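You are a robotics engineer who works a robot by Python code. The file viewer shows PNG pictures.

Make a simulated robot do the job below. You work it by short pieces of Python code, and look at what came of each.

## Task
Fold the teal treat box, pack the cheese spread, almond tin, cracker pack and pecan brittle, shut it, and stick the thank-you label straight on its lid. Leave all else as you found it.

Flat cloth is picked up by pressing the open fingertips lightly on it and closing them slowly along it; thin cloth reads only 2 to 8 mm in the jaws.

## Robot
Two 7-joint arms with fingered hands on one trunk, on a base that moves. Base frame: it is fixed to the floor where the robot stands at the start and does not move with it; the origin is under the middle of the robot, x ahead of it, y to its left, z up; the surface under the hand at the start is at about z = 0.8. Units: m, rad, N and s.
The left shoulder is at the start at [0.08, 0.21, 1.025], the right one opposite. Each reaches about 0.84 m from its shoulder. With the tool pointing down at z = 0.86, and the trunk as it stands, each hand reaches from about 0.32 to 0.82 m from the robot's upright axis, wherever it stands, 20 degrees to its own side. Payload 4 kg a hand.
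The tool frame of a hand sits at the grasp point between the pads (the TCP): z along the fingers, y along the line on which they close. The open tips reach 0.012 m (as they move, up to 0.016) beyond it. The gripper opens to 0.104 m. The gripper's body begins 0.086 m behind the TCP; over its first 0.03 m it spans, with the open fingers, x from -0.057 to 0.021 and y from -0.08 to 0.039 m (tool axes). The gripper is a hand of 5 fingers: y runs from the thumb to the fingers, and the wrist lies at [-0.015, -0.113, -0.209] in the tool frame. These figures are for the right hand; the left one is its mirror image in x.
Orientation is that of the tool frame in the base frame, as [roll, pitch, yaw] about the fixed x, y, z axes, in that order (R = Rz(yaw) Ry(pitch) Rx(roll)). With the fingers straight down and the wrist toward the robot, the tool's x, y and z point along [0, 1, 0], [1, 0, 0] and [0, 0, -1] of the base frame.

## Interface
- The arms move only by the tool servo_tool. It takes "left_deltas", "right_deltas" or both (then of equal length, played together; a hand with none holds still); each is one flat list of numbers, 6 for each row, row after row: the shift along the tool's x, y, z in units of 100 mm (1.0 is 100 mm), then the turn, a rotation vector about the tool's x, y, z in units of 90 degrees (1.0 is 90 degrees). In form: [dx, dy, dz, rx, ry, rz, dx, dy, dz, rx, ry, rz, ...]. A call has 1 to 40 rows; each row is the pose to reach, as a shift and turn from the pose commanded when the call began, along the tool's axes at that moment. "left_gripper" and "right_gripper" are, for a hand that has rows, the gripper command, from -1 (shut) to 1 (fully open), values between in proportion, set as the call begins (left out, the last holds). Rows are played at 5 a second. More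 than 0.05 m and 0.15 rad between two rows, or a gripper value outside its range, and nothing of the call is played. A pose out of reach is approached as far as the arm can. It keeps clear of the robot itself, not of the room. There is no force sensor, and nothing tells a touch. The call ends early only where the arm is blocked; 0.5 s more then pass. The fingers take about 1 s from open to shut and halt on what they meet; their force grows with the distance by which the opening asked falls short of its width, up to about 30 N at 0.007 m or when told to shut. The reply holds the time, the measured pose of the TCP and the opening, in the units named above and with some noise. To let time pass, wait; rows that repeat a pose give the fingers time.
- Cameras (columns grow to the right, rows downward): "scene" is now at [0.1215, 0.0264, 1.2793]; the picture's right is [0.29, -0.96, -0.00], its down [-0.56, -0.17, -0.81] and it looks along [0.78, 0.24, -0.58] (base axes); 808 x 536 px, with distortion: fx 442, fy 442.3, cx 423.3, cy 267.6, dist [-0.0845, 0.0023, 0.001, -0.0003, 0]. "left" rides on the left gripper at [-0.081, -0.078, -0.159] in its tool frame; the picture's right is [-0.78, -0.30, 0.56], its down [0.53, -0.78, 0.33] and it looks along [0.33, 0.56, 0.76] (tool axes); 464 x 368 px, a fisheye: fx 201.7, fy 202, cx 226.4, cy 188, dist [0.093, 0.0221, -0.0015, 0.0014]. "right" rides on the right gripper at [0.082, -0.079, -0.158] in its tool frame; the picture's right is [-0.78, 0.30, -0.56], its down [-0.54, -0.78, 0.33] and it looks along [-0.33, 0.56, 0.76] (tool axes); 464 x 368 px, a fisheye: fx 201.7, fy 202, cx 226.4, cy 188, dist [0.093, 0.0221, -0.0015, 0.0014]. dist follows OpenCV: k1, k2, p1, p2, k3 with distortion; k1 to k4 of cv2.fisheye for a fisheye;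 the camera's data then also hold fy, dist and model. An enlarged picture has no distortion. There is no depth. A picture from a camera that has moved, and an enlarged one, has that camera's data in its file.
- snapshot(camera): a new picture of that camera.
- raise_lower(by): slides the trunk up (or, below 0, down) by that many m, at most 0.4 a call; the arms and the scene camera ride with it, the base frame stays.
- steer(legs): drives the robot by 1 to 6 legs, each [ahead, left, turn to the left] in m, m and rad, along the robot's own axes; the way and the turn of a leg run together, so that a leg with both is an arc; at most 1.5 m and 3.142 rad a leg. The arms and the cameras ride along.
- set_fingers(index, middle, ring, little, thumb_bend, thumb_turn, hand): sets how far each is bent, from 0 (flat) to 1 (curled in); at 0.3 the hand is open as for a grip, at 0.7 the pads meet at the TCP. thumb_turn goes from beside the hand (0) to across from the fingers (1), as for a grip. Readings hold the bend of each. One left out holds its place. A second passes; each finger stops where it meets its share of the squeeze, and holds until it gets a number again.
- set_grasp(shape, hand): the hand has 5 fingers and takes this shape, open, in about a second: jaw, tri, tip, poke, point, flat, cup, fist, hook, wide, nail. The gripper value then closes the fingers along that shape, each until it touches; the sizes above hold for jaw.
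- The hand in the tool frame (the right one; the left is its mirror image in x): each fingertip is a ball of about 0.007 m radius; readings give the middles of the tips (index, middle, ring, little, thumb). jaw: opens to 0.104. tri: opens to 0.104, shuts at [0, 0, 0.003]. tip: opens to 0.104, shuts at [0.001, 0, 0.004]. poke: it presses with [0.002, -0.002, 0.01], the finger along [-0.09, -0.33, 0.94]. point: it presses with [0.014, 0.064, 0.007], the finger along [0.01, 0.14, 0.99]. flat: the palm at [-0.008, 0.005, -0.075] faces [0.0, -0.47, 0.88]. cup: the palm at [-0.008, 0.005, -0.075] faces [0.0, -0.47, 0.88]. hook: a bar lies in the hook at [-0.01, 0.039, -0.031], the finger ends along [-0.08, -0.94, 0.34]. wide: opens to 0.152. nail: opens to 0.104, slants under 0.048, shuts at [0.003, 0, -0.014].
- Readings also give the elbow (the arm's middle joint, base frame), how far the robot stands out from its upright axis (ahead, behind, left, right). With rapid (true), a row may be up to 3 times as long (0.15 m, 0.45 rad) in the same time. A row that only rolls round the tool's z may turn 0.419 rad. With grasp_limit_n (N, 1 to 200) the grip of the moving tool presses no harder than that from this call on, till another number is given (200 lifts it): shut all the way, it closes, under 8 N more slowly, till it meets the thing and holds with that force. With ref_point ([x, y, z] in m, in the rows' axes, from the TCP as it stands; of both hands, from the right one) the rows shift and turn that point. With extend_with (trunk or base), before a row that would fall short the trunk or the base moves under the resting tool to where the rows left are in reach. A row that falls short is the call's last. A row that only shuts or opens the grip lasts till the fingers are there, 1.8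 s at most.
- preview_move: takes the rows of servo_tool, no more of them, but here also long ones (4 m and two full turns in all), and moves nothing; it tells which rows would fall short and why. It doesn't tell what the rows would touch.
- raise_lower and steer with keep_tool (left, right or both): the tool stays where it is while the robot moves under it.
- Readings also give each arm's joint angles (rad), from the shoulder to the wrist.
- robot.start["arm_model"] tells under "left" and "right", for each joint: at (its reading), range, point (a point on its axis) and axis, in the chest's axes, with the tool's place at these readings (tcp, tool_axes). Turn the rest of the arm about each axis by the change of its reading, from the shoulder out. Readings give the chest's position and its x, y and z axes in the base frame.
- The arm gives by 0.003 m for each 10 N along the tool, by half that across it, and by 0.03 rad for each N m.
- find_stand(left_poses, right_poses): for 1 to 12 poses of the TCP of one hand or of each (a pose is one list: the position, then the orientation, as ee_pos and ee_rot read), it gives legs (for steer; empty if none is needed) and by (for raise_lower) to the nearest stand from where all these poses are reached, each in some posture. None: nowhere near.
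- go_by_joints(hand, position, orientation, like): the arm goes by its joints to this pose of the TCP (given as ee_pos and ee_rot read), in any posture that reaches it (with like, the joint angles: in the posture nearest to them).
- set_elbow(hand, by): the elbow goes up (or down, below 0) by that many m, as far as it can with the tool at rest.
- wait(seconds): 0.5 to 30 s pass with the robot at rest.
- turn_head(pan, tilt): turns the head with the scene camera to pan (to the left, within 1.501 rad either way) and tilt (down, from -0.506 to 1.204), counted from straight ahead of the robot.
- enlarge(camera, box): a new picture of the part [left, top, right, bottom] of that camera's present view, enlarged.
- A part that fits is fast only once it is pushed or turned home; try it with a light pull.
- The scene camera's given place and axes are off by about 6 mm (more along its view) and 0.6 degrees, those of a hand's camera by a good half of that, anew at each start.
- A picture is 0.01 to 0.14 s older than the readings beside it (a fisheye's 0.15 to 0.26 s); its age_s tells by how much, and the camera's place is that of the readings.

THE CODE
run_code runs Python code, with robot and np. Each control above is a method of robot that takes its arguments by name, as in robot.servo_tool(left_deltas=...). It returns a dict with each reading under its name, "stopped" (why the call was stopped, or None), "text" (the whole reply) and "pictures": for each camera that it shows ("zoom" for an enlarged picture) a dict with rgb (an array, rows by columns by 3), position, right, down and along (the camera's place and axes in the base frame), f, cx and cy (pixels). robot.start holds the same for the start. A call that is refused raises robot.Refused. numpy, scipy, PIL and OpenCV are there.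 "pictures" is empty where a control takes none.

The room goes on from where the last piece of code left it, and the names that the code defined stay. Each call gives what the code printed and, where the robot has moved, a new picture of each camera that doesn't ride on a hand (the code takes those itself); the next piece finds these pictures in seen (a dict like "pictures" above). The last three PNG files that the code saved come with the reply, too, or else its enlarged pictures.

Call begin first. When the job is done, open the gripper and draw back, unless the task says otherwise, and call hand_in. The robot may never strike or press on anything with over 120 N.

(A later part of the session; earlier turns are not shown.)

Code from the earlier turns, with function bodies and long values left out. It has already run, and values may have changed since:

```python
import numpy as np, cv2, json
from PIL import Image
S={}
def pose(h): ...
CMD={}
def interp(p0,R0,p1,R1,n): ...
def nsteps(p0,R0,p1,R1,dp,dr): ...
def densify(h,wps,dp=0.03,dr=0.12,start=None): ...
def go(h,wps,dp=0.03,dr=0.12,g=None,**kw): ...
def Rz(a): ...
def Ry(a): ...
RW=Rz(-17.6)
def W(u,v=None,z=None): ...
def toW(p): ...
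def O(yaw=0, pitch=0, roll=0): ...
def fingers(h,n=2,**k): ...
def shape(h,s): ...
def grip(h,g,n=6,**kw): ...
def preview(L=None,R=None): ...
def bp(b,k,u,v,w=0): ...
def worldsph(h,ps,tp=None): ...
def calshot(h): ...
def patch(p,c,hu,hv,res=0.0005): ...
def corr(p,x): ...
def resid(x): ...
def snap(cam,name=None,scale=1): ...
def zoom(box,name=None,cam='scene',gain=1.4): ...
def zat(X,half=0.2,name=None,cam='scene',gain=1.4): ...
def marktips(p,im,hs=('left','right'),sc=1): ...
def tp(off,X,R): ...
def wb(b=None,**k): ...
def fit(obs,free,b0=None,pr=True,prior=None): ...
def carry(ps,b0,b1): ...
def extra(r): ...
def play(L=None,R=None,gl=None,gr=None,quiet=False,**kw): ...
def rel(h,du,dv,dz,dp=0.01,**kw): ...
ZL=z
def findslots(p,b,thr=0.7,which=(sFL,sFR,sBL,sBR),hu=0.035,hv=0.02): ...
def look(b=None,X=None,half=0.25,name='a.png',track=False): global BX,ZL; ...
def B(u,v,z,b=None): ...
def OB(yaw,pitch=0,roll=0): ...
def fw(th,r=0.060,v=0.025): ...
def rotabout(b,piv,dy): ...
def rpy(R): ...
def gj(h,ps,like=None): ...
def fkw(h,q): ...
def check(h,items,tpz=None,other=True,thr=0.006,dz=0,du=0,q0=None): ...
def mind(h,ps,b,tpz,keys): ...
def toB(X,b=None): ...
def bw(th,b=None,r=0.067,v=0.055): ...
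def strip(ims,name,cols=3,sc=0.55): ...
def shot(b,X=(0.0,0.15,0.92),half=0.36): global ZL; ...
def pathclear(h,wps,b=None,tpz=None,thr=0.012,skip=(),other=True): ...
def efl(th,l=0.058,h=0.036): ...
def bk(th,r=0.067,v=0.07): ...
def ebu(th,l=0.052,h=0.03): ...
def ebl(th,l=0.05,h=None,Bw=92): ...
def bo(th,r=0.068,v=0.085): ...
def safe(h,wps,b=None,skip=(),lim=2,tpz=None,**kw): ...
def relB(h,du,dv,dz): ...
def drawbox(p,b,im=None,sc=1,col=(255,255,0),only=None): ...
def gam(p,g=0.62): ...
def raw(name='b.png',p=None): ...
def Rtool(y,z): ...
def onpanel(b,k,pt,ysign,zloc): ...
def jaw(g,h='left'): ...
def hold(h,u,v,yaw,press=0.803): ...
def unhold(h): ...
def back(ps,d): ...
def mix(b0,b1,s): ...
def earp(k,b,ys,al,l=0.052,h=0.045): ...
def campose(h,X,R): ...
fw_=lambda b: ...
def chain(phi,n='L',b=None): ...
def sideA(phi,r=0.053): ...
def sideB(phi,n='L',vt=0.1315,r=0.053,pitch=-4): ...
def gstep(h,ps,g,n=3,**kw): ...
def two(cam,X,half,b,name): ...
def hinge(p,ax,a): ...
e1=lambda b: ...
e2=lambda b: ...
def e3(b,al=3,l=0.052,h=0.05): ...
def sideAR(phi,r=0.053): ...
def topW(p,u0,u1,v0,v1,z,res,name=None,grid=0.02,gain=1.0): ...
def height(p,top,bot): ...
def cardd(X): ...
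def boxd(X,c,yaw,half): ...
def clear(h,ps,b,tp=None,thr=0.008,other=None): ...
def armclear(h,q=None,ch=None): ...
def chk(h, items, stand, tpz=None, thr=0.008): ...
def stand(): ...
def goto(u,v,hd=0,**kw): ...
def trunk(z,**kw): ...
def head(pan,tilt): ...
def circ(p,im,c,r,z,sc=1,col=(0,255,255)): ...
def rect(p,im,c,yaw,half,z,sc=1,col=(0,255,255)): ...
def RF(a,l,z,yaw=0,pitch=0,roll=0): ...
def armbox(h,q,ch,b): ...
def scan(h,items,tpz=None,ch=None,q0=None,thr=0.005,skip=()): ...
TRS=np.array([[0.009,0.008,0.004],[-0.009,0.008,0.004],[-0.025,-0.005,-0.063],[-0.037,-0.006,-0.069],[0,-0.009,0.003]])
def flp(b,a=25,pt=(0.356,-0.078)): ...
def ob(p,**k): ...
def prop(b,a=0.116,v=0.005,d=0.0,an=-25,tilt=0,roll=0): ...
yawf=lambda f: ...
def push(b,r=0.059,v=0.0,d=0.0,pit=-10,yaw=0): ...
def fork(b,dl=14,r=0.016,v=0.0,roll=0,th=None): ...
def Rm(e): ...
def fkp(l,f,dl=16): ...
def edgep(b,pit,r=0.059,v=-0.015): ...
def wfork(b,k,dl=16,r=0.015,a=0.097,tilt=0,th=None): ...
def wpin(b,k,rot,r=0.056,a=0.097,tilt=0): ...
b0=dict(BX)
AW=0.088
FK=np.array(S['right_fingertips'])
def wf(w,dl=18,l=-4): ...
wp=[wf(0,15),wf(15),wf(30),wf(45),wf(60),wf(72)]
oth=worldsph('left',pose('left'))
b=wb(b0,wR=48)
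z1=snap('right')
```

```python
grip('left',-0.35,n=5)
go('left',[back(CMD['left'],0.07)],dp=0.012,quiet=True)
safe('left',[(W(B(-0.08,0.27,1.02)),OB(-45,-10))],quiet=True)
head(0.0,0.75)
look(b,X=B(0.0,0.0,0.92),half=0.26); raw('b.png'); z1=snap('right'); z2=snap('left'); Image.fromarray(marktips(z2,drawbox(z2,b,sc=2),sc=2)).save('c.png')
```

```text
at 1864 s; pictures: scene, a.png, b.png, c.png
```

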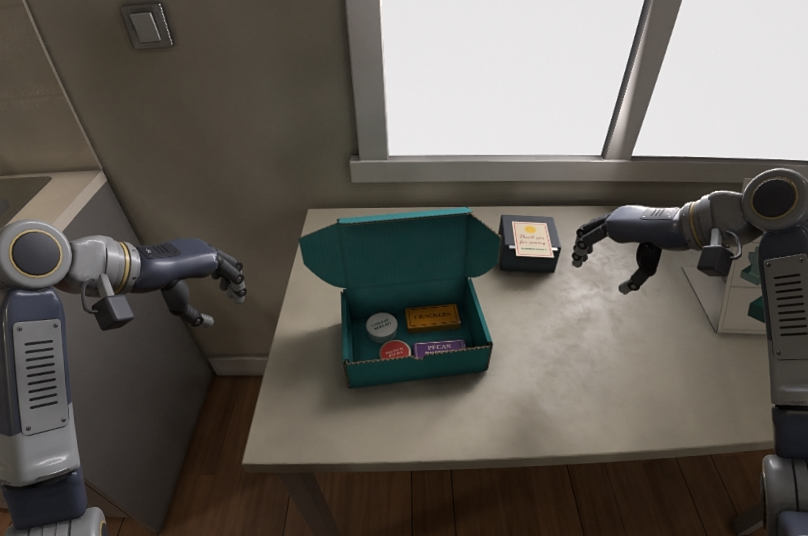

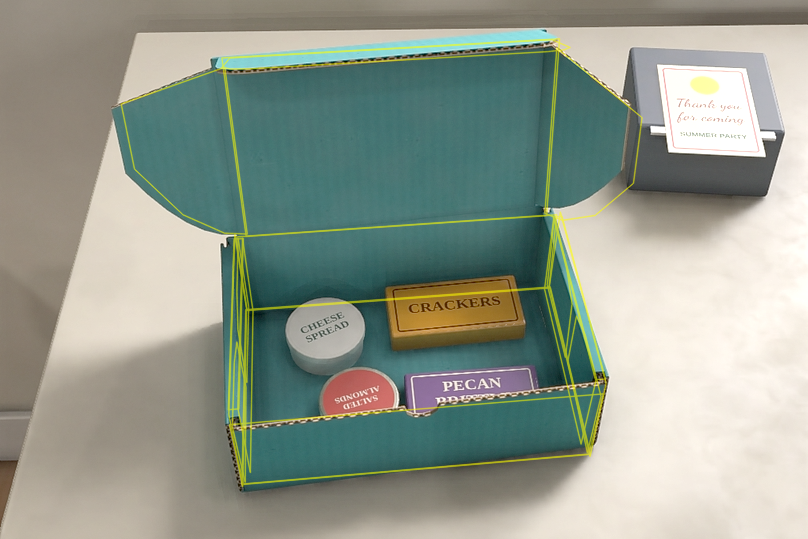

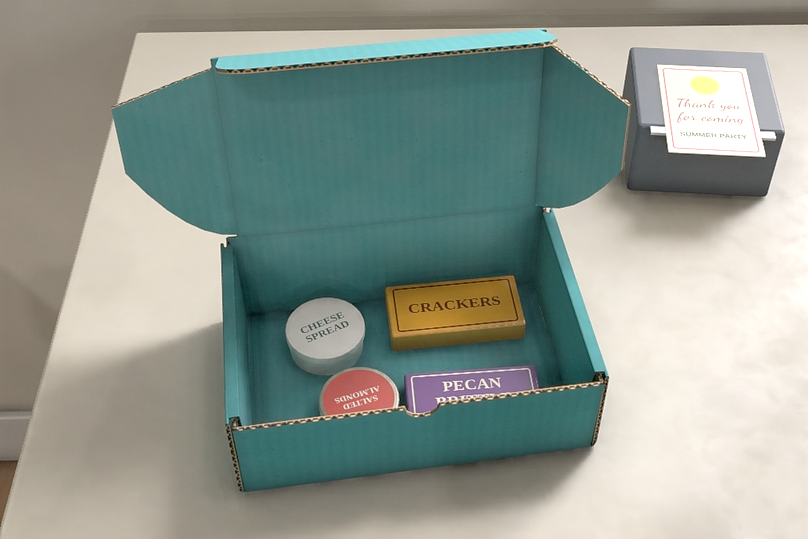

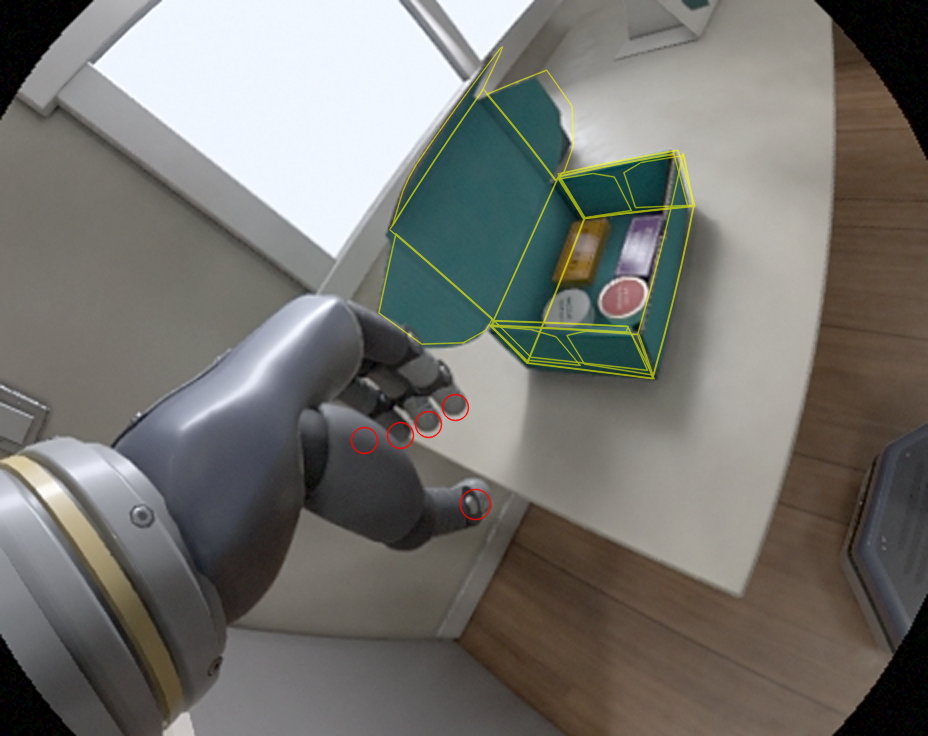

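```python
BX=fit(ob(ZL,FtL=(233,429),FtR=(604,382),FbL=(244,491),FbR=(593,446),wL1=(112,107),wL2=(125,172),wR1=(629,103),wR2=(621,170),lL=(211,60),lR=(545,30),ftip=(300,67),ftip_=(500,48),hinge=(400,221))+ob(z2,wR1=(537/2,78/2),wL1=(379/2,315/2),ftR=(497/2,53/2),FtR=(677/2,152/2)),['u','v','yaw','lid','F','flap','wR','wL'],b)
t=B(-0.585,0,0); goto(t[0],t[1],BX['yaw'])
hr=(W(B(-0.04,-0.118,0.868)),OB(90,0,-12))
scan('right',[('hold',hr,BX)],jaw(-0.4,'right'),thr=0.015)
FKL=FK*[-1,1,1]
oth=worldsph('right',hr,jaw(-0.9,'right'))
its=[(w,wfork(wb(wL=w),'wL',tilt=15,a=AW,dl=18),wb(wL=w)) for w in (0,25,50,72,89)]
print((RW.T@its[0][1][1]).round(2)[:,2]); scan('left',its,FKL,thr=0.015,skip=('-wL','t-lid'),q0=[0.5,0.7,-0.5,1.2,1.7,-0.9,0.3])
for _,ps,b in its:
    P=worldsph('left',ps,FKL); print('  min other',round((np.linalg.norm(P[0][:,None]-oth[0],axis=-1)-P[1][:,None]-oth[1]).min(),3))
look(X=B(0.0,0.0,0.92),half=0.26)
```

```text
{'u': 0.0995, 'v': -0.0258, 'yaw': 5.689, 'lid': -5.2181, 'F': 85.6066, 'flap': 69.0479, 'wR': 50.4111, 'wL': -1.9597} res [ 1.  0.  0.  0.  3.  0. -3. -1. -1. -0. -0.  1.  0.  1.  1.  1. -0. -1.  0. -1.  0. -1. -1. -1. -2. -1.  2. -2.  1. -1.  0.]
None [] (array([-0.482, -0.08 ,  1.221]), 5.5)
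  hold ik 0.000 [ 0.6  0.9 -1.1  1.3  1.3 -1.3 -1.3] elb [-0.2  -0.42  1.03] tab 0.18 box 0.102 {'m-eFR': 14, 't-eFR': 15, 'i-eFR': 13, 'r-eFR': 15, 't-sR': 11, 'l-aR': 12, 'r-aR': 14, 'm-bR': 9, 'l-bR': 12, 'i-bR': 8, 'r-bR': 10}
[ 0.35 -0.89 -0.29]
  0 ik 0.000 [ 0.6  0.6 -0.7  1.2  1.3 -0.7  0.5] elb [-0.3   0.25  0.97] tab 0.148 box 0.159 {}
  25 ik 0.000 [ 0.3  0.4 -0.5  1.5  0.2 -0.6  1.4] elb [-0.34  0.18  0.94] tab 0.148 box 0.131 {}
  50 ik 0.000 [ 0.1  0.4 -0.6  1.5 -0.7 -1.   2.4] elb [-0.32  0.17  0.94] tab 0.148 box 0.121 {}
  72 ik 0.000 [-0.   0.7 -0.9  1.2 -0.7 -1.6  2.8] elb [-0.24  0.16  0.98] tab 0.152 box 0.109 {}
  89 ik 0.000 [-0.3  0.9 -0.8  0.8 -0.7 -1.8  3. ] elb [-0.2   0.11  1.02] tab 0.168 box 0.077 {}
  min other 0.22
  min other 0.206
  min other 0.166
  min other 0.083
  min other 0.026
at 1867 s; pictures: scene, a.png
```

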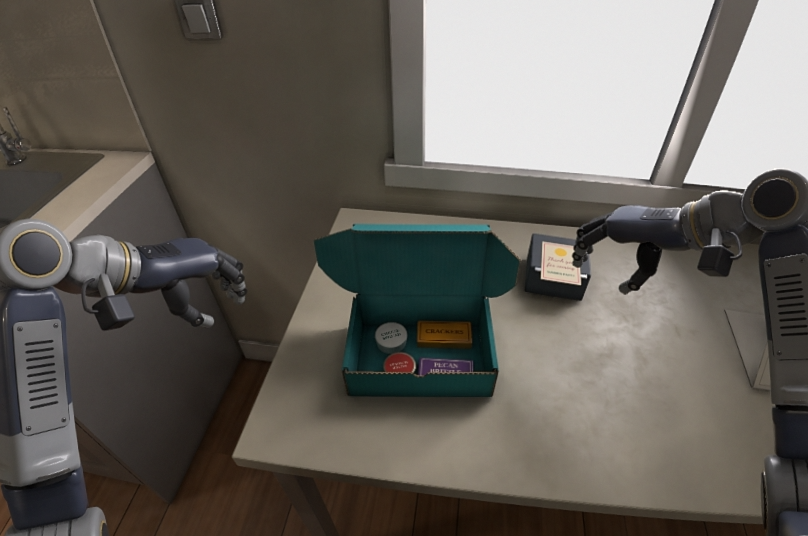

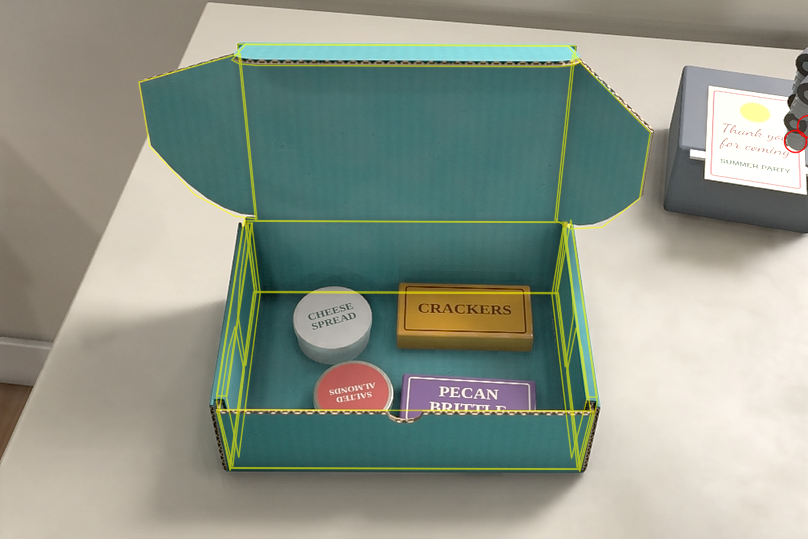

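```python
t=B(-0.618,0.0,0); goto(t[0],t[1],BX['yaw'])
shape('right','jaw'); grip('right',-0.35,n=4)
hr=(W(B(-0.034,-0.119,0.868)),OB(90,0,-8))
safe('right',[(W(B(-0.07,-0.16,0.98)),OB(75)),back(hr,0.06),hr],dp=0.015)
grip('right',-1,n=7,grasp_limit_n=22); print(S['right_finger_gap'],S['right_fingertips'])
shape('left','jaw'); grip('left',-0.1,n=4)
f0=wfork(BX,'wL',dl=4,r=0.017,a=AW,tilt=15,th=np.array([0.002,-0.008,0.003]))
safe('left',[back(f0,0.085)],quiet=True); print(S['left_joint angles'])
look(X=B(0.0,0.03,0.93),half=0.27); z1=snap('left'); Image.fromarray(marktips(z1,drawbox(z1,BX,sc=2),sc=2)).save('b.png')
```

```text
None [] (array([-0.516, -0.088,  1.219]), 5.6)
clear {'i-bR': (9, 15), 'm-aR': (11, 15), 'i-aR': (12, 15), 'r-aR': (10, 15), 'm-bR': (9, 15), 'r-bR': (9, 15), 'l-bR': (11, 16)}
right err mm [ 2.8 -1.8  0.2] rot deg [ 0.2 -0.1  0. ] gap 0.0335
0.0061 [[0.0048, 0.0099, 0.0029], [-0.0125, 0.0094, 0.0044], [-0.027, 0.0101, 0.0003], [-0.0435, 0.0076, -0.0122], [0.0, -0.009, 0.0021]]
[0.403, 1.054, -0.098, 0.415, 1.391, -1.246, -0.077]
at 1887 s; pictures: scene, a.png, b.png
```

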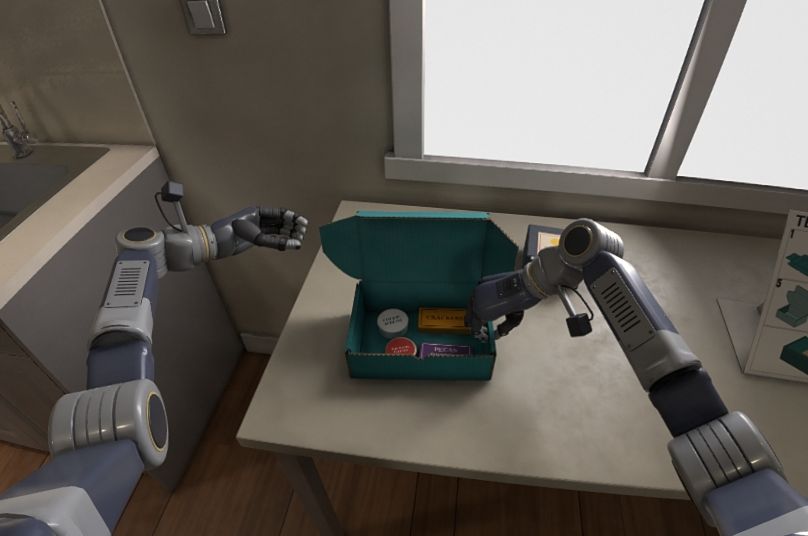

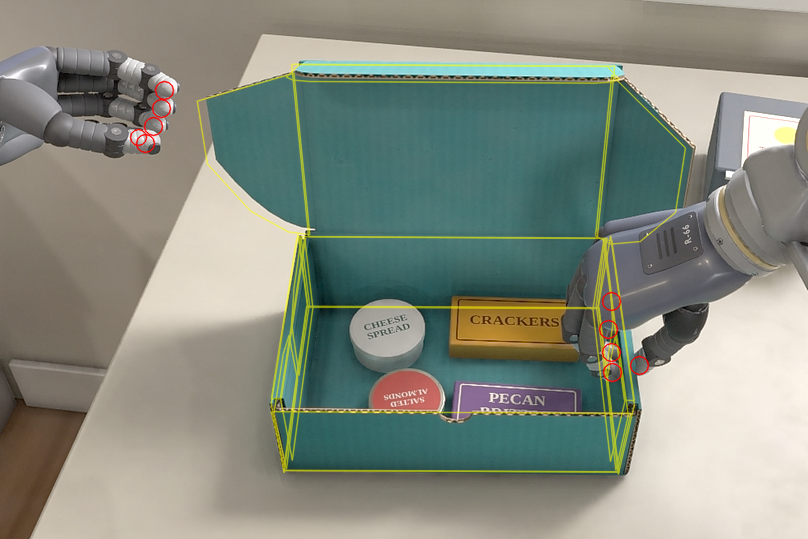

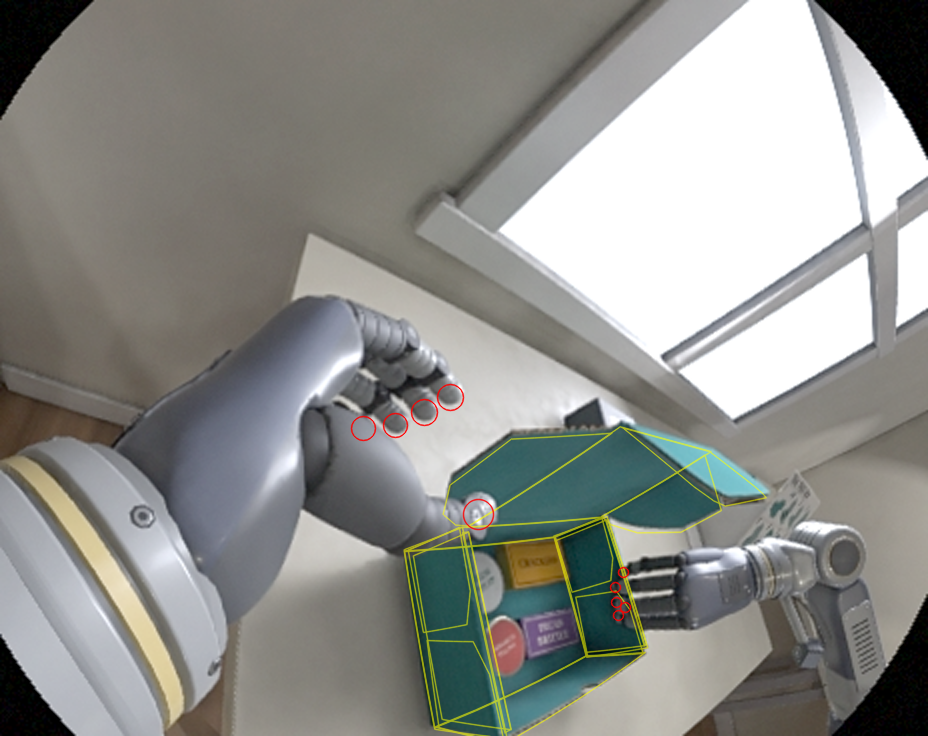

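```python
BX=fit(ob(ZL,FtL=(276,407),FtR=(638,411),FbL=(288,470),FbR=(626,474),wL1=(207,100),wL2=(216,159),wR1=(694,147),lL=(299,62),lR=(622,66),ftip=(400,75),ftip_=(560,77))+ob(z1,wL1=(515/2,434/2),lL=(620/2,426/2),ftL=(716/2,500/2),ftR=(768/2,496/2)),['u','v','yaw','lid','F','flap','wR','wL'])
b0=dict(BX)
f0=wfork(b0,'wL',dl=4,r=0.017,a=AW,tilt=15,th=np.array([0.002,-0.008,0.003]))
safe('left',[back(f0,0.075),f0],dp=0.01)
fingers('left',2,index=0.6,middle=0.6,ring=0.6,little=0.45,thumb_bend=0.72)
FKL=np.array(S['left_fingertips']); print(FKL); THT=FKL[4]*[-1,1,1]
def wf(w,dl=18): return wfork(wb(b0,wL=w),'wL',dl=dl,r=0.014,a=AW,tilt=15)
wp=[wf(0,15),wf(15),wf(30),wf(45),wf(60),wf(72)]
print(preview(L=densify('left',wp+[wf(80),wf(89)],0.03,0.1))[:200])
look(X=B(0.0,0.03,0.93),half=0.27); z1=snap('left'); Image.fromarray(marktips(z1,drawbox(z1,BX,sc=2),sc=2)).save('b.png')
```

```text
{'u': 0.1012, 'v': -0.0304, 'yaw': 5.2306, 'lid': -5.1099, 'F': 87.3994, 'flap': 67.9588, 'wR': 50.5771, 'wL': -1.649} res [ 2.  0. -2.  0.  2.  0. -3.  0. -1. -2. -1.  1.  0.  0.  1.  0.  0. -0. -1. -0.  0. -0.  1. -1.  6. -1. -0. -1.]
left err mm [ 0.7 -1.3 -2.1] rot deg [-0.   0.1 -0. ] gap 0.0469
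[[-0.0065  0.02    0.0042]
 [ 0.0117  0.0209  0.0043]
 [ 0.0282  0.02    0.0004]
 [ 0.0428  0.0423 -0.0126]
 [-0.0027 -0.0049  0.0021]]
every row is in reach
left fingertips at the last pose, as now bent (base frame): [[1.055, 0.236, 0.973], [1.049, 0.237, 0.957], [1.039, 0.235, 0.942], [1.02, 0.256, 0.934], [1.054, 0.21, 0.97]]
at 1892 s; pictures: scene, a.png, b.png
```

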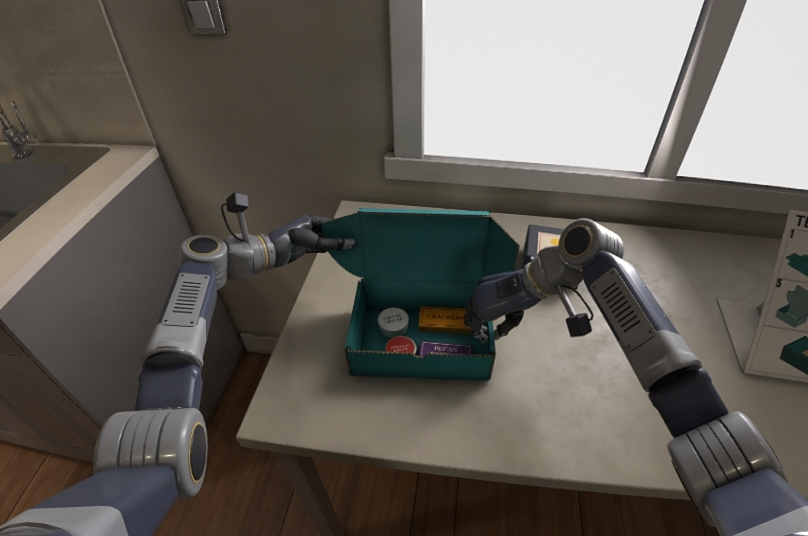

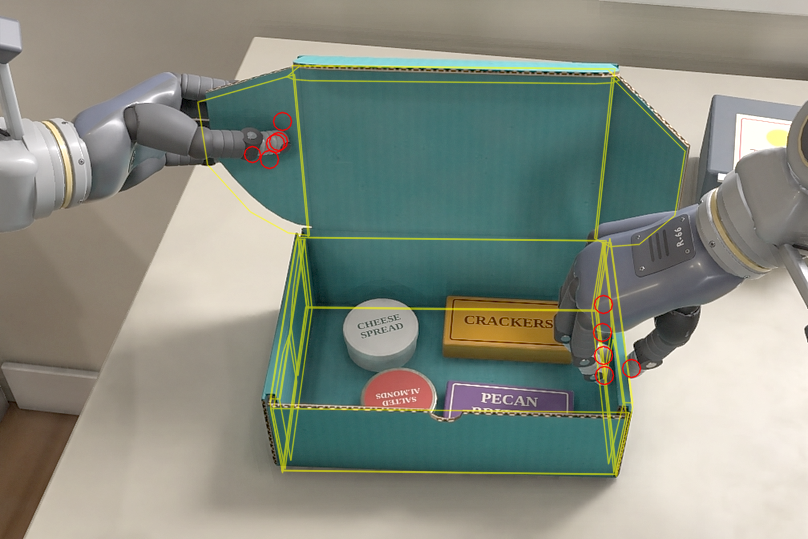

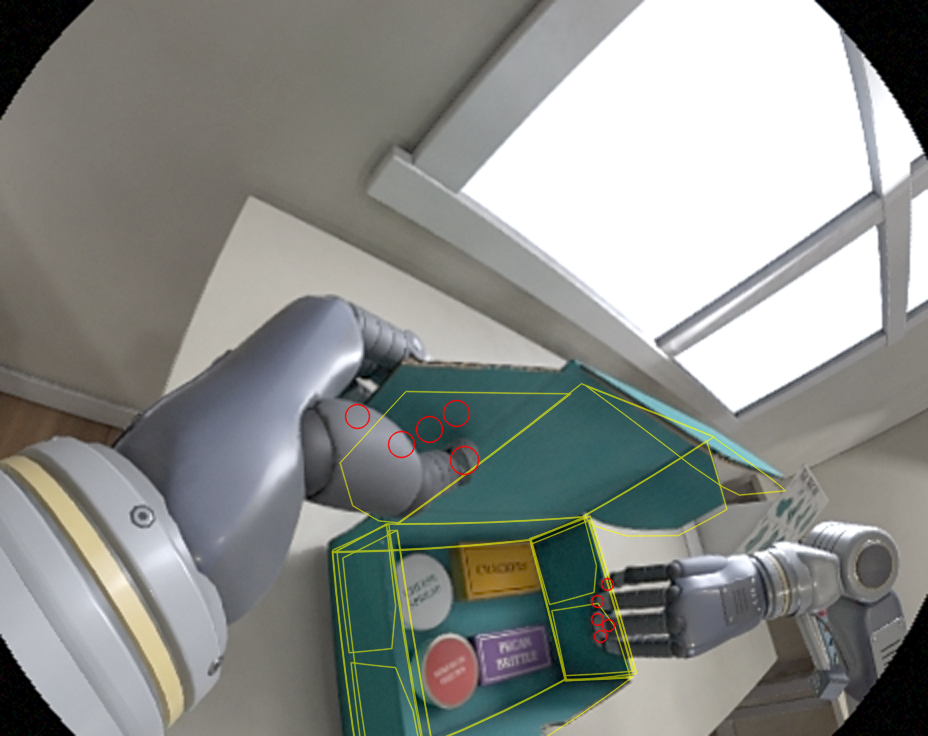

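```python
b0=wb(b0,lid=-6)
wp=[wf(0,15),wf(15),wf(30),wf(45),wf(60),wf(72)]
go('left',wp,dp=0.005,dr=0.05)
b=wb(b0,wL=68)
oth=worldsph('right',pose('right'))
for w in (80,85,89):
    P=worldsph('left',wf(w)); print(w,'min other',round((np.linalg.norm(P[0][:,None]-oth[0],axis=-1)-P[1][:,None]-oth[1]).min(),3))
print(preview(L=densify('left',[wf(80),wf(89)],0.03,0.1))[:200])
look(b,X=B(0.0,0.0,0.93),half=0.27); z1=snap('left'); Image.fromarray(marktips(z1,drawbox(z1,b,sc=2),sc=2)).save('b.png'); print(S['left_joint angles'])
```

```text
left err mm [ 0.4 -0.9 -0.7] rot deg [-0.1 -0.1  0. ] gap 0.0157
80 min other 0.059
85 min other 0.042
89 min other 0.029
every row is in reach
left fingertips at the last pose, as now bent (base frame): [[1.056, 0.241, 0.973], [1.05, 0.236, 0.957], [1.04, 0.236, 0.944], [1.021, 0.256, 0.934], [1.053, 0.211, 0.965]]
[-0.517, 0.675, 0.061, 1.038, -1.215, -1.216, 2.618]
at 1900 s; pictures: scene, a.png, b.png
```

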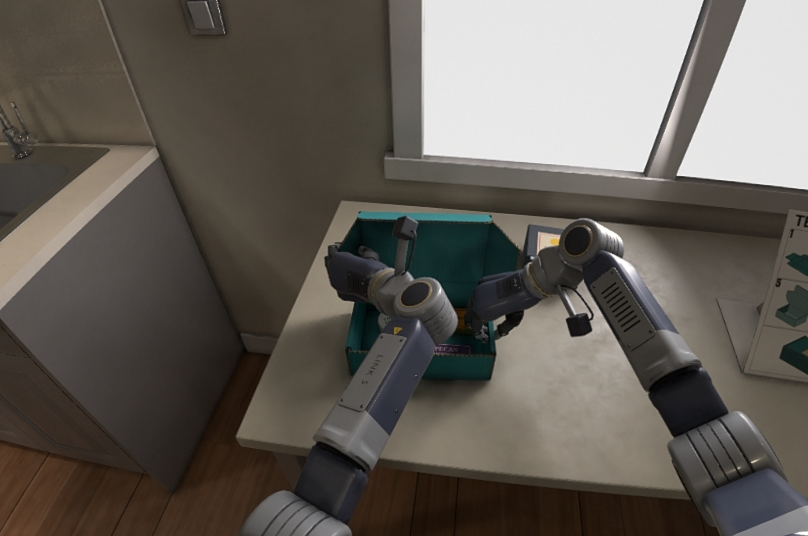

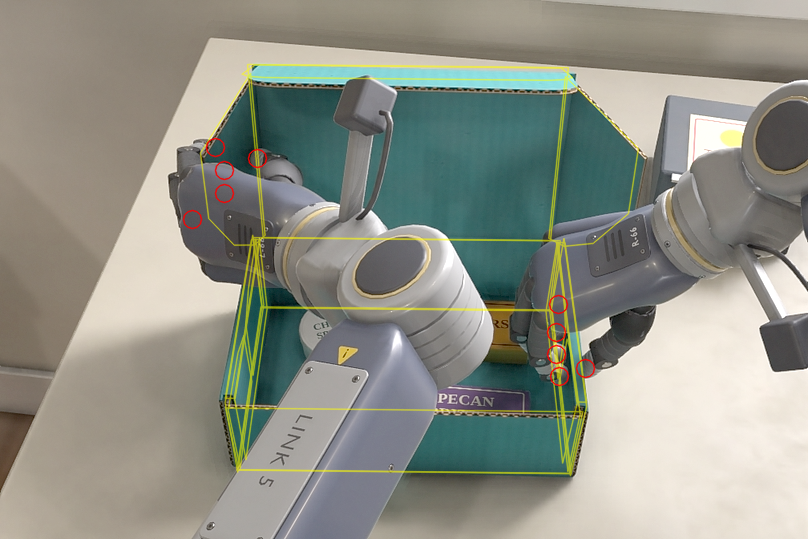

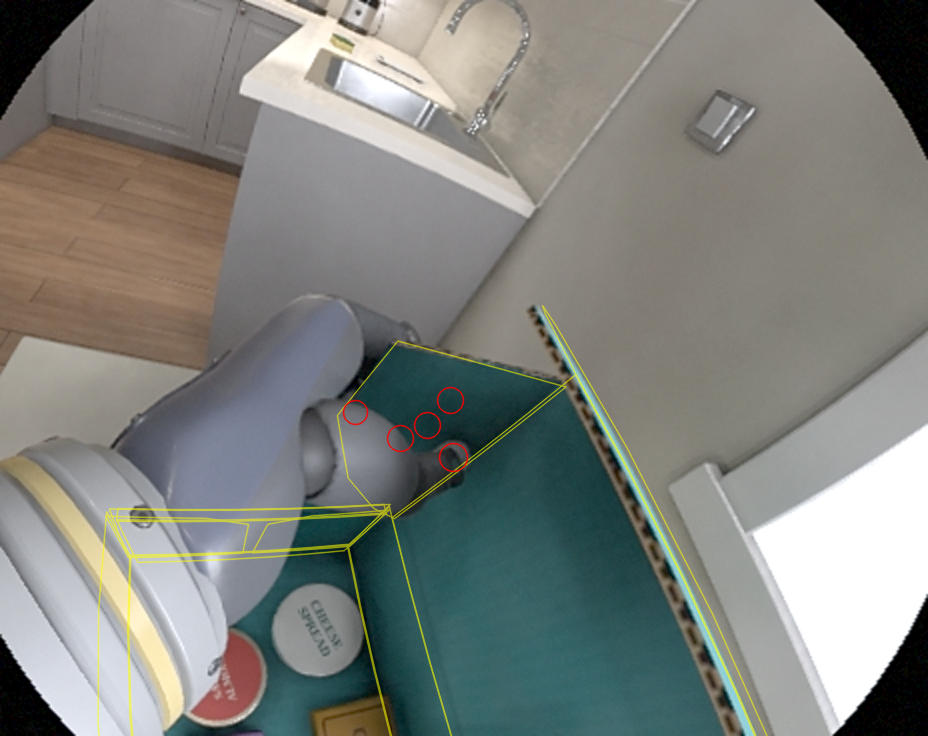

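```python
go('left',[wf(80),wf(88)],dp=0.005,dr=0.04)
go('left',[wf(75),wf(60),wf(50,12),wf(50,4)],dp=0.005,dr=0.05)
fingers('left',1,index=0.45,middle=0.45,ring=0.45,thumb_bend=0.5)
go('left',[back(CMD['left'],0.085)],dp=0.012,quiet=True)
BX=wb(b0,wL=48)
safe('left',[(W(B(-0.08,0.27,1.02)),OB(-45,-10))],quiet=True)
grip('right',-0.35,n=5)
go('right',[back(CMD['right'],0.07)],dp=0.012,quiet=True)
safe('right',[(W(B(-0.08,-0.27,1.02)),OB(45,-10))],quiet=True)
look(X=B(0.0,0.0,0.92),half=0.26); raw('b.png'); z1=snap('right'); z2=snap('left'); Image.fromarray(np.hstack([drawbox(z2,BX,sc=1.5),drawbox(z1,BX,sc=1.5)])).save('c.png')
```

```text
left err mm [ 1.  -0.3 -0.3] rot deg [-0.2  0.   0. ] gap 0.0098
left err mm [ 0.5 -0.2  0.7] rot deg [-0.   0.1  0.1] gap 0.008
at 1921 s; pictures: scene, a.png, b.png, c.png
```

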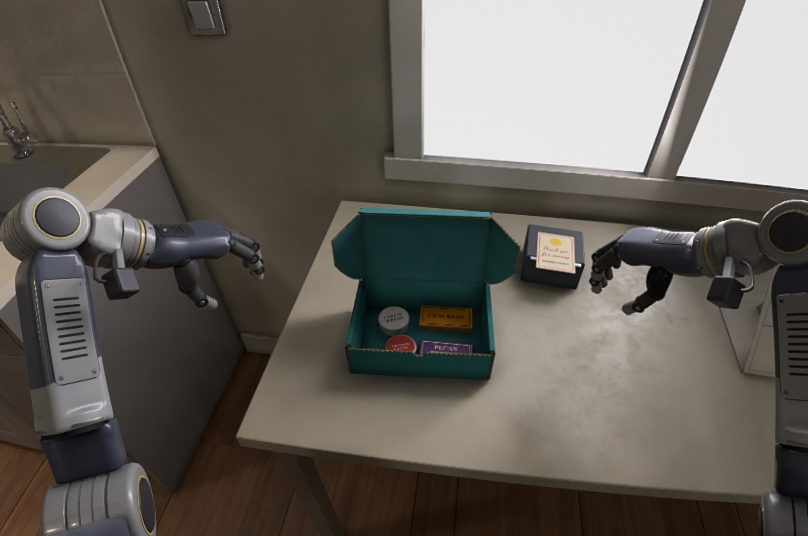

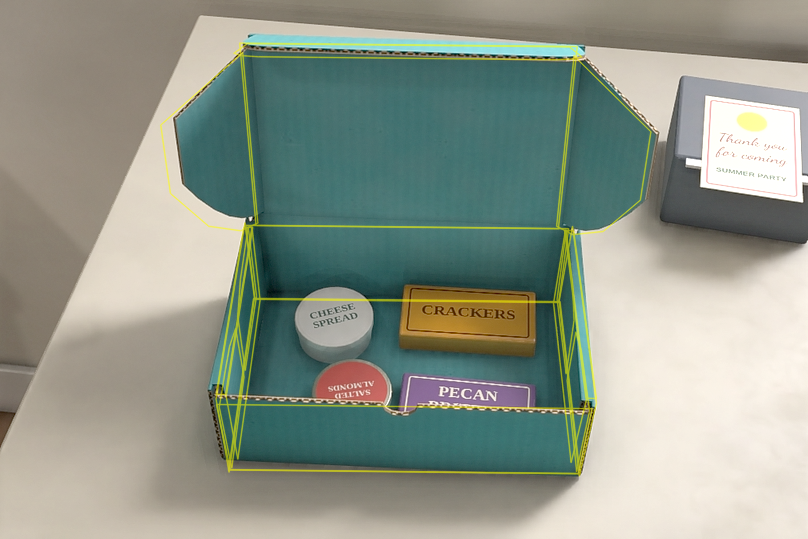

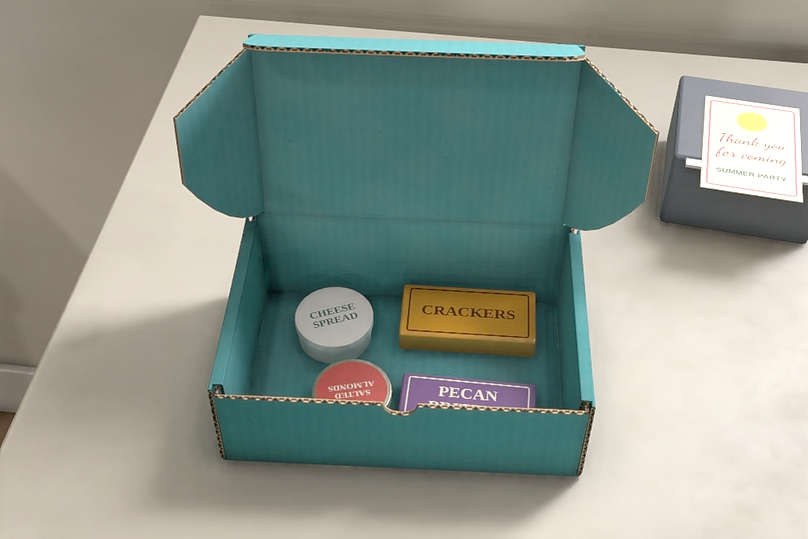

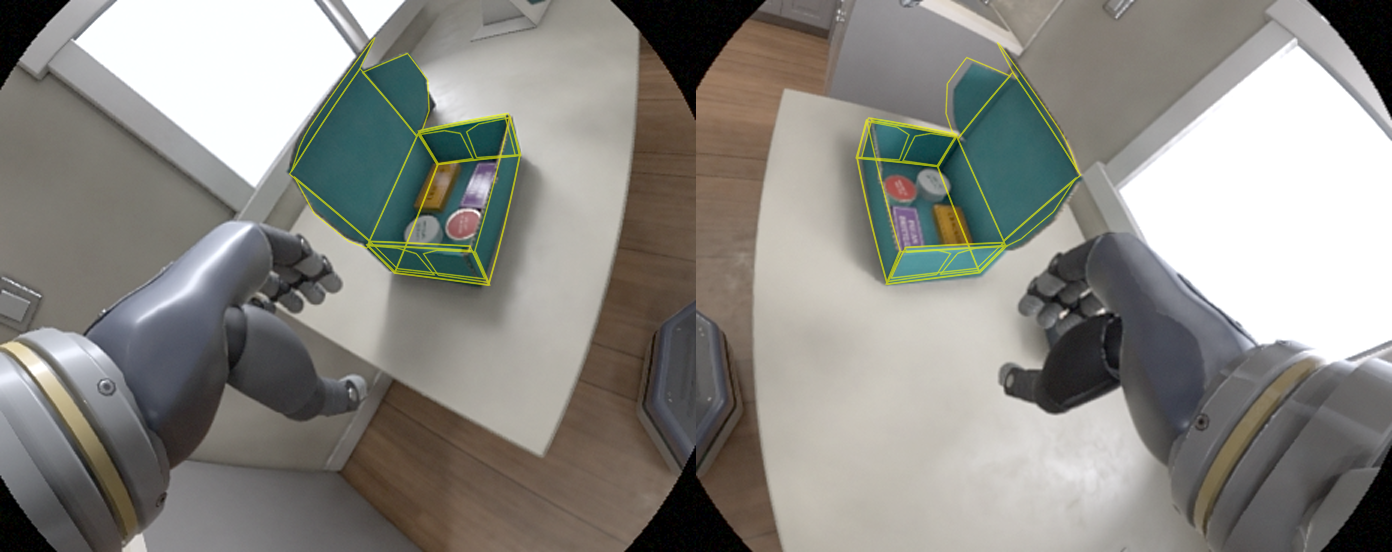

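```python
BX=fit(ob(ZL,FtL=(213,396),FtR=(591,412),FbL=(225,458),FbR=(578,476),wL1=(176,118),wL2=(183,181),wR1=(657,133),wR2=(648,195),lL=(249,37),lR=(586,47),ftip=(300,50),ftip_=(540,57),hinge=(400,219))+ob(z2,wR1=(408/1.5,53/1.5),FtR=(509/1.5,116/1.5),lL=(289/1.5,170/1.5))+ob(z1,wL1=((972-696)/1.5,62/1.5),lR=((1080-696)/1.5,177/1.5),FbR=((887-696)/1.5,283/1.5)),['u','v','yaw','lid','F','flap','wR','wL'])
def wpin2(b,k,rot,tilt,r=0.055,a=0.103):
    s=1 if k=='wL' else -1; Rb_=Rz(b['yaw']); c,sn=np.cos(np.radians(rot)),np.sin(np.radians(rot))
    er=Rb_@np.array([-sn,s*c,0]); n=Rb_@np.array([-c,-s*sn,0])
    return tp(np.array([0,0,0.0035]),bp(b,k,0.155+a,s*(0.11+r),0),Rtool(-n,-er)@Ry(s*tilt))
TRSL=TRS*[-1,1,1]
st=[(BX['lid'],50,50,28),(-5,75,58,28),(-5,94,64,28),(10,94,64,24),(25,94,64,20),(35,94,64,18),(44,94,64,18),(50,94,64,18)]
for h,k,T_ in (('left','wL',TRSL),('right','wR',TRS)):
    scan(h,[((round(l),w),wpin2(wb(lid=l,wL=w,wR=w),k,ro,ti),wb(lid=l,wL=w,wR=w)) for l,w,ro,ti in st],T_,thr=0.012,skip=('-'+k,),q0=[0.3,0.5,-0.6,1.4,0.2,-0.6,1.4])
for l,w,ro,ti in st:
    b=wb(lid=l,wL=w,wR=w); P=worldsph('left',wpin2(b,'wL',ro,ti),TRSL); Q=worldsph('right',wpin2(b,'wR',ro,ti),TRS); print(round((np.linalg.norm(P[0][:,None]-Q[0],axis=-1)-P[1][:,None]-Q[1]).min(),3),end=' ')
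```

```text
{'u': 0.1078, 'v': -0.0316, 'yaw': 2.9208, 'lid': -5.1313, 'F': 85.0626, 'flap': 68.2829, 'wR': 49.6457, 'wL': 53.8676} res [ 2. -0. -1.  0.  4.  0. -2. -2. -2. -0.  0.  4.  2. -1. -1.  5.  1. -2. -1. -1.  1. -1. -1.  0. -1.  1. -0. -1.  1. -1. -1.  1.  0. -1. -1.]
  (-5, 50) ik 0.000 [ 0.3  0.5 -0.5  1.5 -0.  -0.8  1.5] elb [-0.34  0.19  0.95] tab 0.178 box 0.172 {}
  (-5, 75) ik 0.000 [ 0.2  0.5 -0.5  1.5 -0.3 -0.9  1.9] elb [-0.34  0.17  0.95] tab 0.179 box 0.171 {}
  (-5, 94) ik 0.000 [ 0.1  0.5 -0.7  1.5 -0.5 -1.   2.1] elb [-0.33  0.17  0.95] tab 0.178 box 0.172 {}
  (10, 94) ik 0.000 [ 0.2  0.4 -0.7  1.6 -0.6 -1.   2.2] elb [-0.37  0.17  0.94] tab 0.173 box 0.158 {}
  (25, 94) ik 0.000 [ 0.3  0.3 -0.8  1.6 -0.8 -0.8  2.3] elb [-0.41  0.17  0.93] tab 0.155 box 0.144 {}
  (35, 94) ik 0.000 [ 0.4  0.2 -0.9  1.6 -0.9 -0.8  2.4] elb [-0.43  0.16  0.92] tab 0.137 box 0.136 {}
  (44, 94) ik 0.000 [ 0.4  0.1 -0.9  1.6 -1.  -0.7  2.5] elb [-0.44  0.16  0.92] tab 0.122 box 0.128 {}
  (50, 94) ik 0.000 [ 0.5  0.1 -0.9  1.6 -1.  -0.7  2.5] elb [-0.45  0.16  0.92] tab 0.112 box 0.123 {'t-flap': 8, 'm-sL': 7, 'r-sL': 10, 'm-aL': 6, 'r-aL': 10, 'm-bL': 7}
  (-5, 50) ik 0.000 [ 0.3  0.4 -0.5  1.6 -0.2 -0.8  1.6] elb [-0.31 -0.32  0.94] tab 0.154 box 0.172 {}
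  (-5, 75) ik 0.000 [ 0.2  0.4 -0.6  1.6 -0.4 -1.   2. ] elb [-0.3  -0.31  0.94] tab 0.156 box 0.171 {}
  (-5, 94) ik 0.000 [ 0.2  0.5 -0.7  1.5 -0.6 -1.2  2.2] elb [-0.28 -0.31  0.95] tab 0.156 box 0.172 {}
  (10, 94) ik 0.000 [ 0.3  0.4 -0.8  1.6 -0.7 -1.1  2.3] elb [-0.32 -0.32  0.94] tab 0.156 box 0.158 {}
  (25, 94) ik 0.000 [ 0.4  0.3 -0.9  1.6 -0.8 -1.   2.4] elb [-0.36 -0.32  0.93] tab 0.146 box 0.145 {}
  (35, 94) ik 0.000 [ 0.4  0.2 -1.   1.6 -1.  -0.9  2.5] elb [-0.38 -0.32  0.92] tab 0.132 box 0.136 {}
  (44, 94) ik 0.000 [ 0.5  0.1 -1.   1.6 -1.  -0.9  2.6] elb [-0.39 -0.32  0.92] tab 0.118 box 0.128 {}
  (50, 94) ik 0.000 [ 0.5  0.1 -1.1  1.6 -1.1 -0.8  2.6] elb [-0.4  -0.32  0.92] tab 0.108 box 0.123 {'t-flap': 8, 'm-sR': 8, 'l-sR': 12, 'r-sR': 8, 'm-aR': 5, 'r-aR': 8, 'm-bR': 7}
0.245 0.163 0.088 0.093 0.097 0.098 0.098 0.098
at 1921 s; pictures: none, as the robot has not moved
```

```python
t=B(-0.66,0.0,0); goto(t[0],t[1],BX['yaw']); trunk(1.18); head(0,0.65)
shape('left','tri'); shape('right','tri'); grip('left',-0.3,n=3); grip('right',-0.3,n=3)
pl=wpin2(BX,'wL',54,28); pr=wpin2(BX,'wR',50,28)
safe('left',[back(pl,0.05)],quiet=True); safe('right',[back(pr,0.05)],quiet=True)
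print(S['left_joint angles'],S['right_joint angles'])
look(X=B(0.0,0.0,0.93),half=0.26); z1=snap('right'); z2=snap('left'); Image.fromarray(np.hstack([marktips(z2,drawbox(z2,BX,sc=1.5),sc=1.5),marktips(z1,drawbox(z1,BX,sc=1.5),sc=1.5)])).save('c.png')
```

```text
None [] (array([-0.553, -0.066,  1.22 ]), 3.0)
None [] (array([-0.554, -0.067,  1.182]), 3.0)
[-0.098, 0.534, 0.072, 1.639, -0.145, -0.984, 1.346] [0.243, 0.569, -0.326, 1.62, 0.026, -0.976, 1.428]
at 1941 s; pictures: scene, a.png, c.png
```

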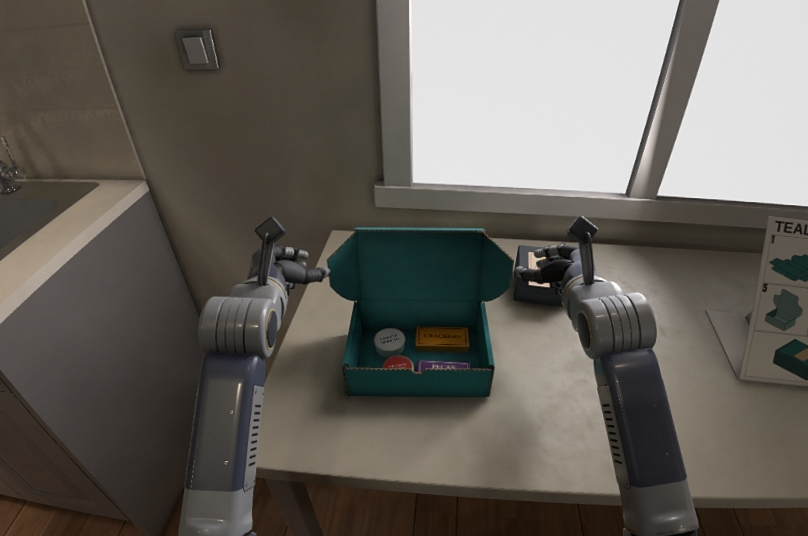

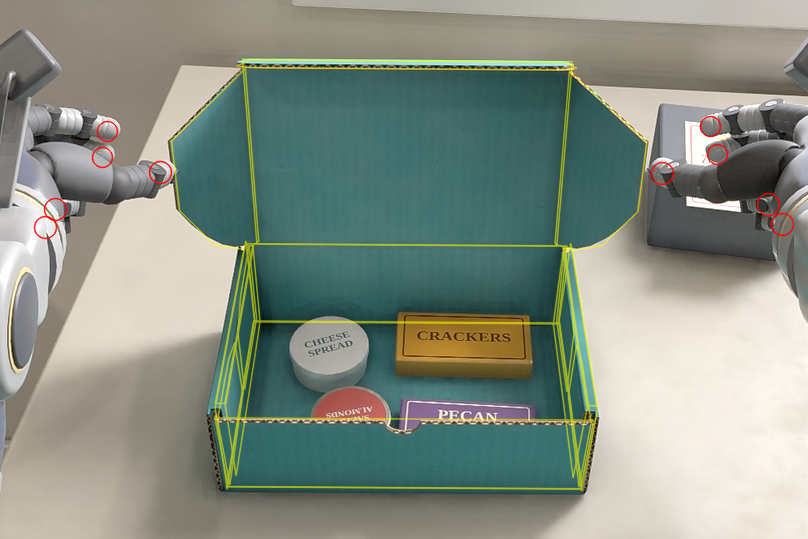

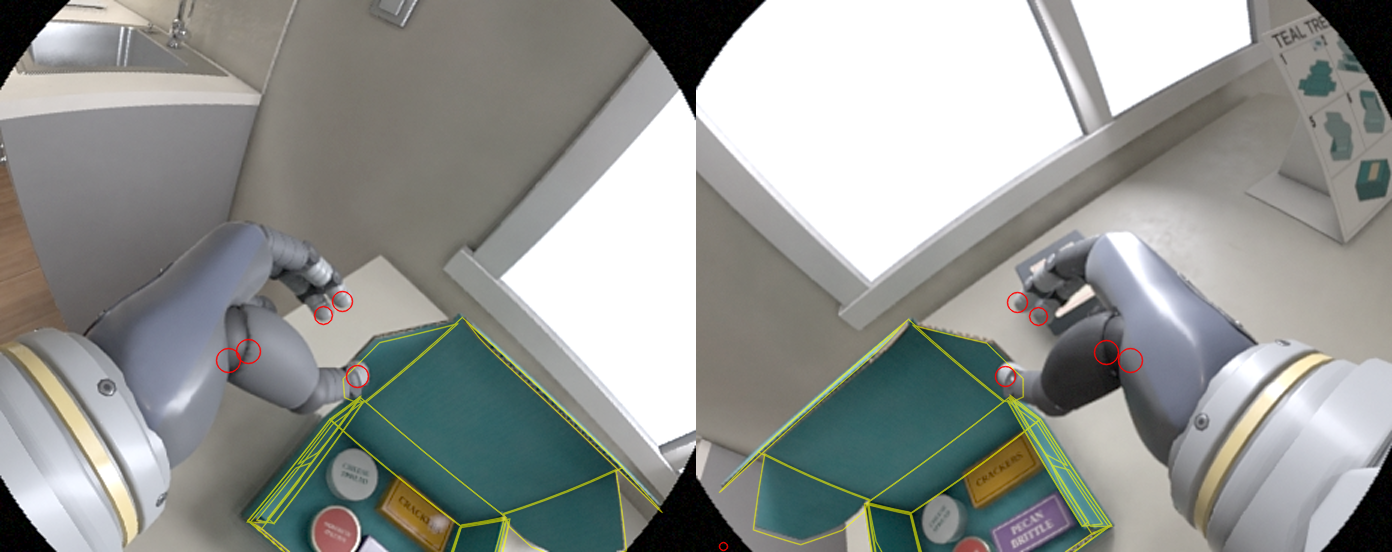

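```python
def both(Lw,Rw,dp=0.004,dr=0.04,**kw):
    Lp=[];Rp=[]; l0=CMD['left']; r0=CMD['right']
    for l,r in zip(Lw,Rw):
        n=max(nsteps(*l0,*l,dp,dr),nsteps(*r0,*r,dp,dr)); Lp+=interp(*l0,*l,n); Rp+=interp(*r0,*r,n); l0,r0=l,r
    return play(L=Lp,R=Rp,**kw)
b0=dict(BX)
both([pl],[pr],dp=0.008)
play(L=[CMD['left']]*7,R=[CMD['right']]*7,gl=-1,gr=-1,grasp_limit_n=22)
print(S['left_fingertips'],S['right_fingertips'])
def pins(l,w,ro,ti): 
    b=wb(b0,lid=l,wL=w,wR=w); return wpin2(b,'wL',ro,ti),wpin2(b,'wR',ro,ti)
seq=[pins(-5,w,ro,28) for w,ro in ((60,54),(70,57),(80,60),(88,62),(95,64))]
full=seq+[pins(l,95,64,ti) for l,ti in ((10,24),(25,20),(35,18),(47,18))]
print(preview(L=densify('left',[s[0] for s in full]),R=densify('right',[s[1] for s in full]))[:200])
both([s[0] for s in seq],[s[1] for s in seq])
b=wb(b0,lid=-5,wL=93,wR=93)
look(b,X=B(0.0,0.0,0.93),half=0.22); z1=snap('right'); z2=snap('left'); Image.fromarray(np.hstack([marktips(z2,drawbox(z2,b,sc=1.5),sc=1.5),marktips(z1,drawbox(z1,b,sc=1.5),sc=1.5)])).save('c.png'); print(S['left_fingertips'],S['right_fingertips'])
```

```text
left err mm [0.4 1.  2. ] rot deg [ 0.2  0.  -0. ] gap 0.0358
right err mm [ 0.4  1.2 -0.4] rot deg [ 0.1 -0.1  0. ] gap 0.0364
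left err mm [0.7 0.9 1.6] rot deg [0.3 0.1 0. ] gap 0.0
right err mm [ 0.7  0.8 -0.9] rot deg [ 0.1 -0.1 -0.1] gap 0.0
[[-0.0083, 0.0058, 0.0046], [0.01, 0.0045, 0.0039], [0.0246, -0.0058, -0.0648], [0.037, -0.0049, -0.0706], [-0.0002, -0.0058, 0.0027]] [[0.0076, 0.0034, 0.0032], [-0.0069, 0.0028, 0.0031], [-0.0248, -0.0031, -0.066], [-0.0369, -0.0047, -0.072], [0.0003, -0.0104, 0.0016]]
every row is in reach
left fingertips at the last pose, as now bent (base frame): [[0.966, 0.239, 0.922], [0.961, 0.242, 0.905], [0.901, 0.28, 0.912], [0.894, 0.286, 0.902], [0.955, 0.232, 0.915]]
rig
left err mm [ 0.2  7.8 -0.2] rot deg [0.5 0.2 1. ] gap 0.0
right err mm [ 1.  -5.7  0.7] rot deg [-0.   0.1 -1. ] gap 0.0
[[-0.0102, 0.0074, 0.0047], [0.0094, 0.0047, 0.0039], [0.0252, -0.0041, -0.0667], [0.0372, -0.0046, -0.0707], [-0.0019, -0.0082, 0.0028]] [[0.0072, 0.0042, 0.0044], [-0.0099, 0.0032, 0.0046], [-0.0248, -0.0031, -0.066], [-0.0369, -0.0047, -0.072], [0.0019, -0.0102, 0.0028]]
at 1950 s; pictures: scene, a.png, c.png
```

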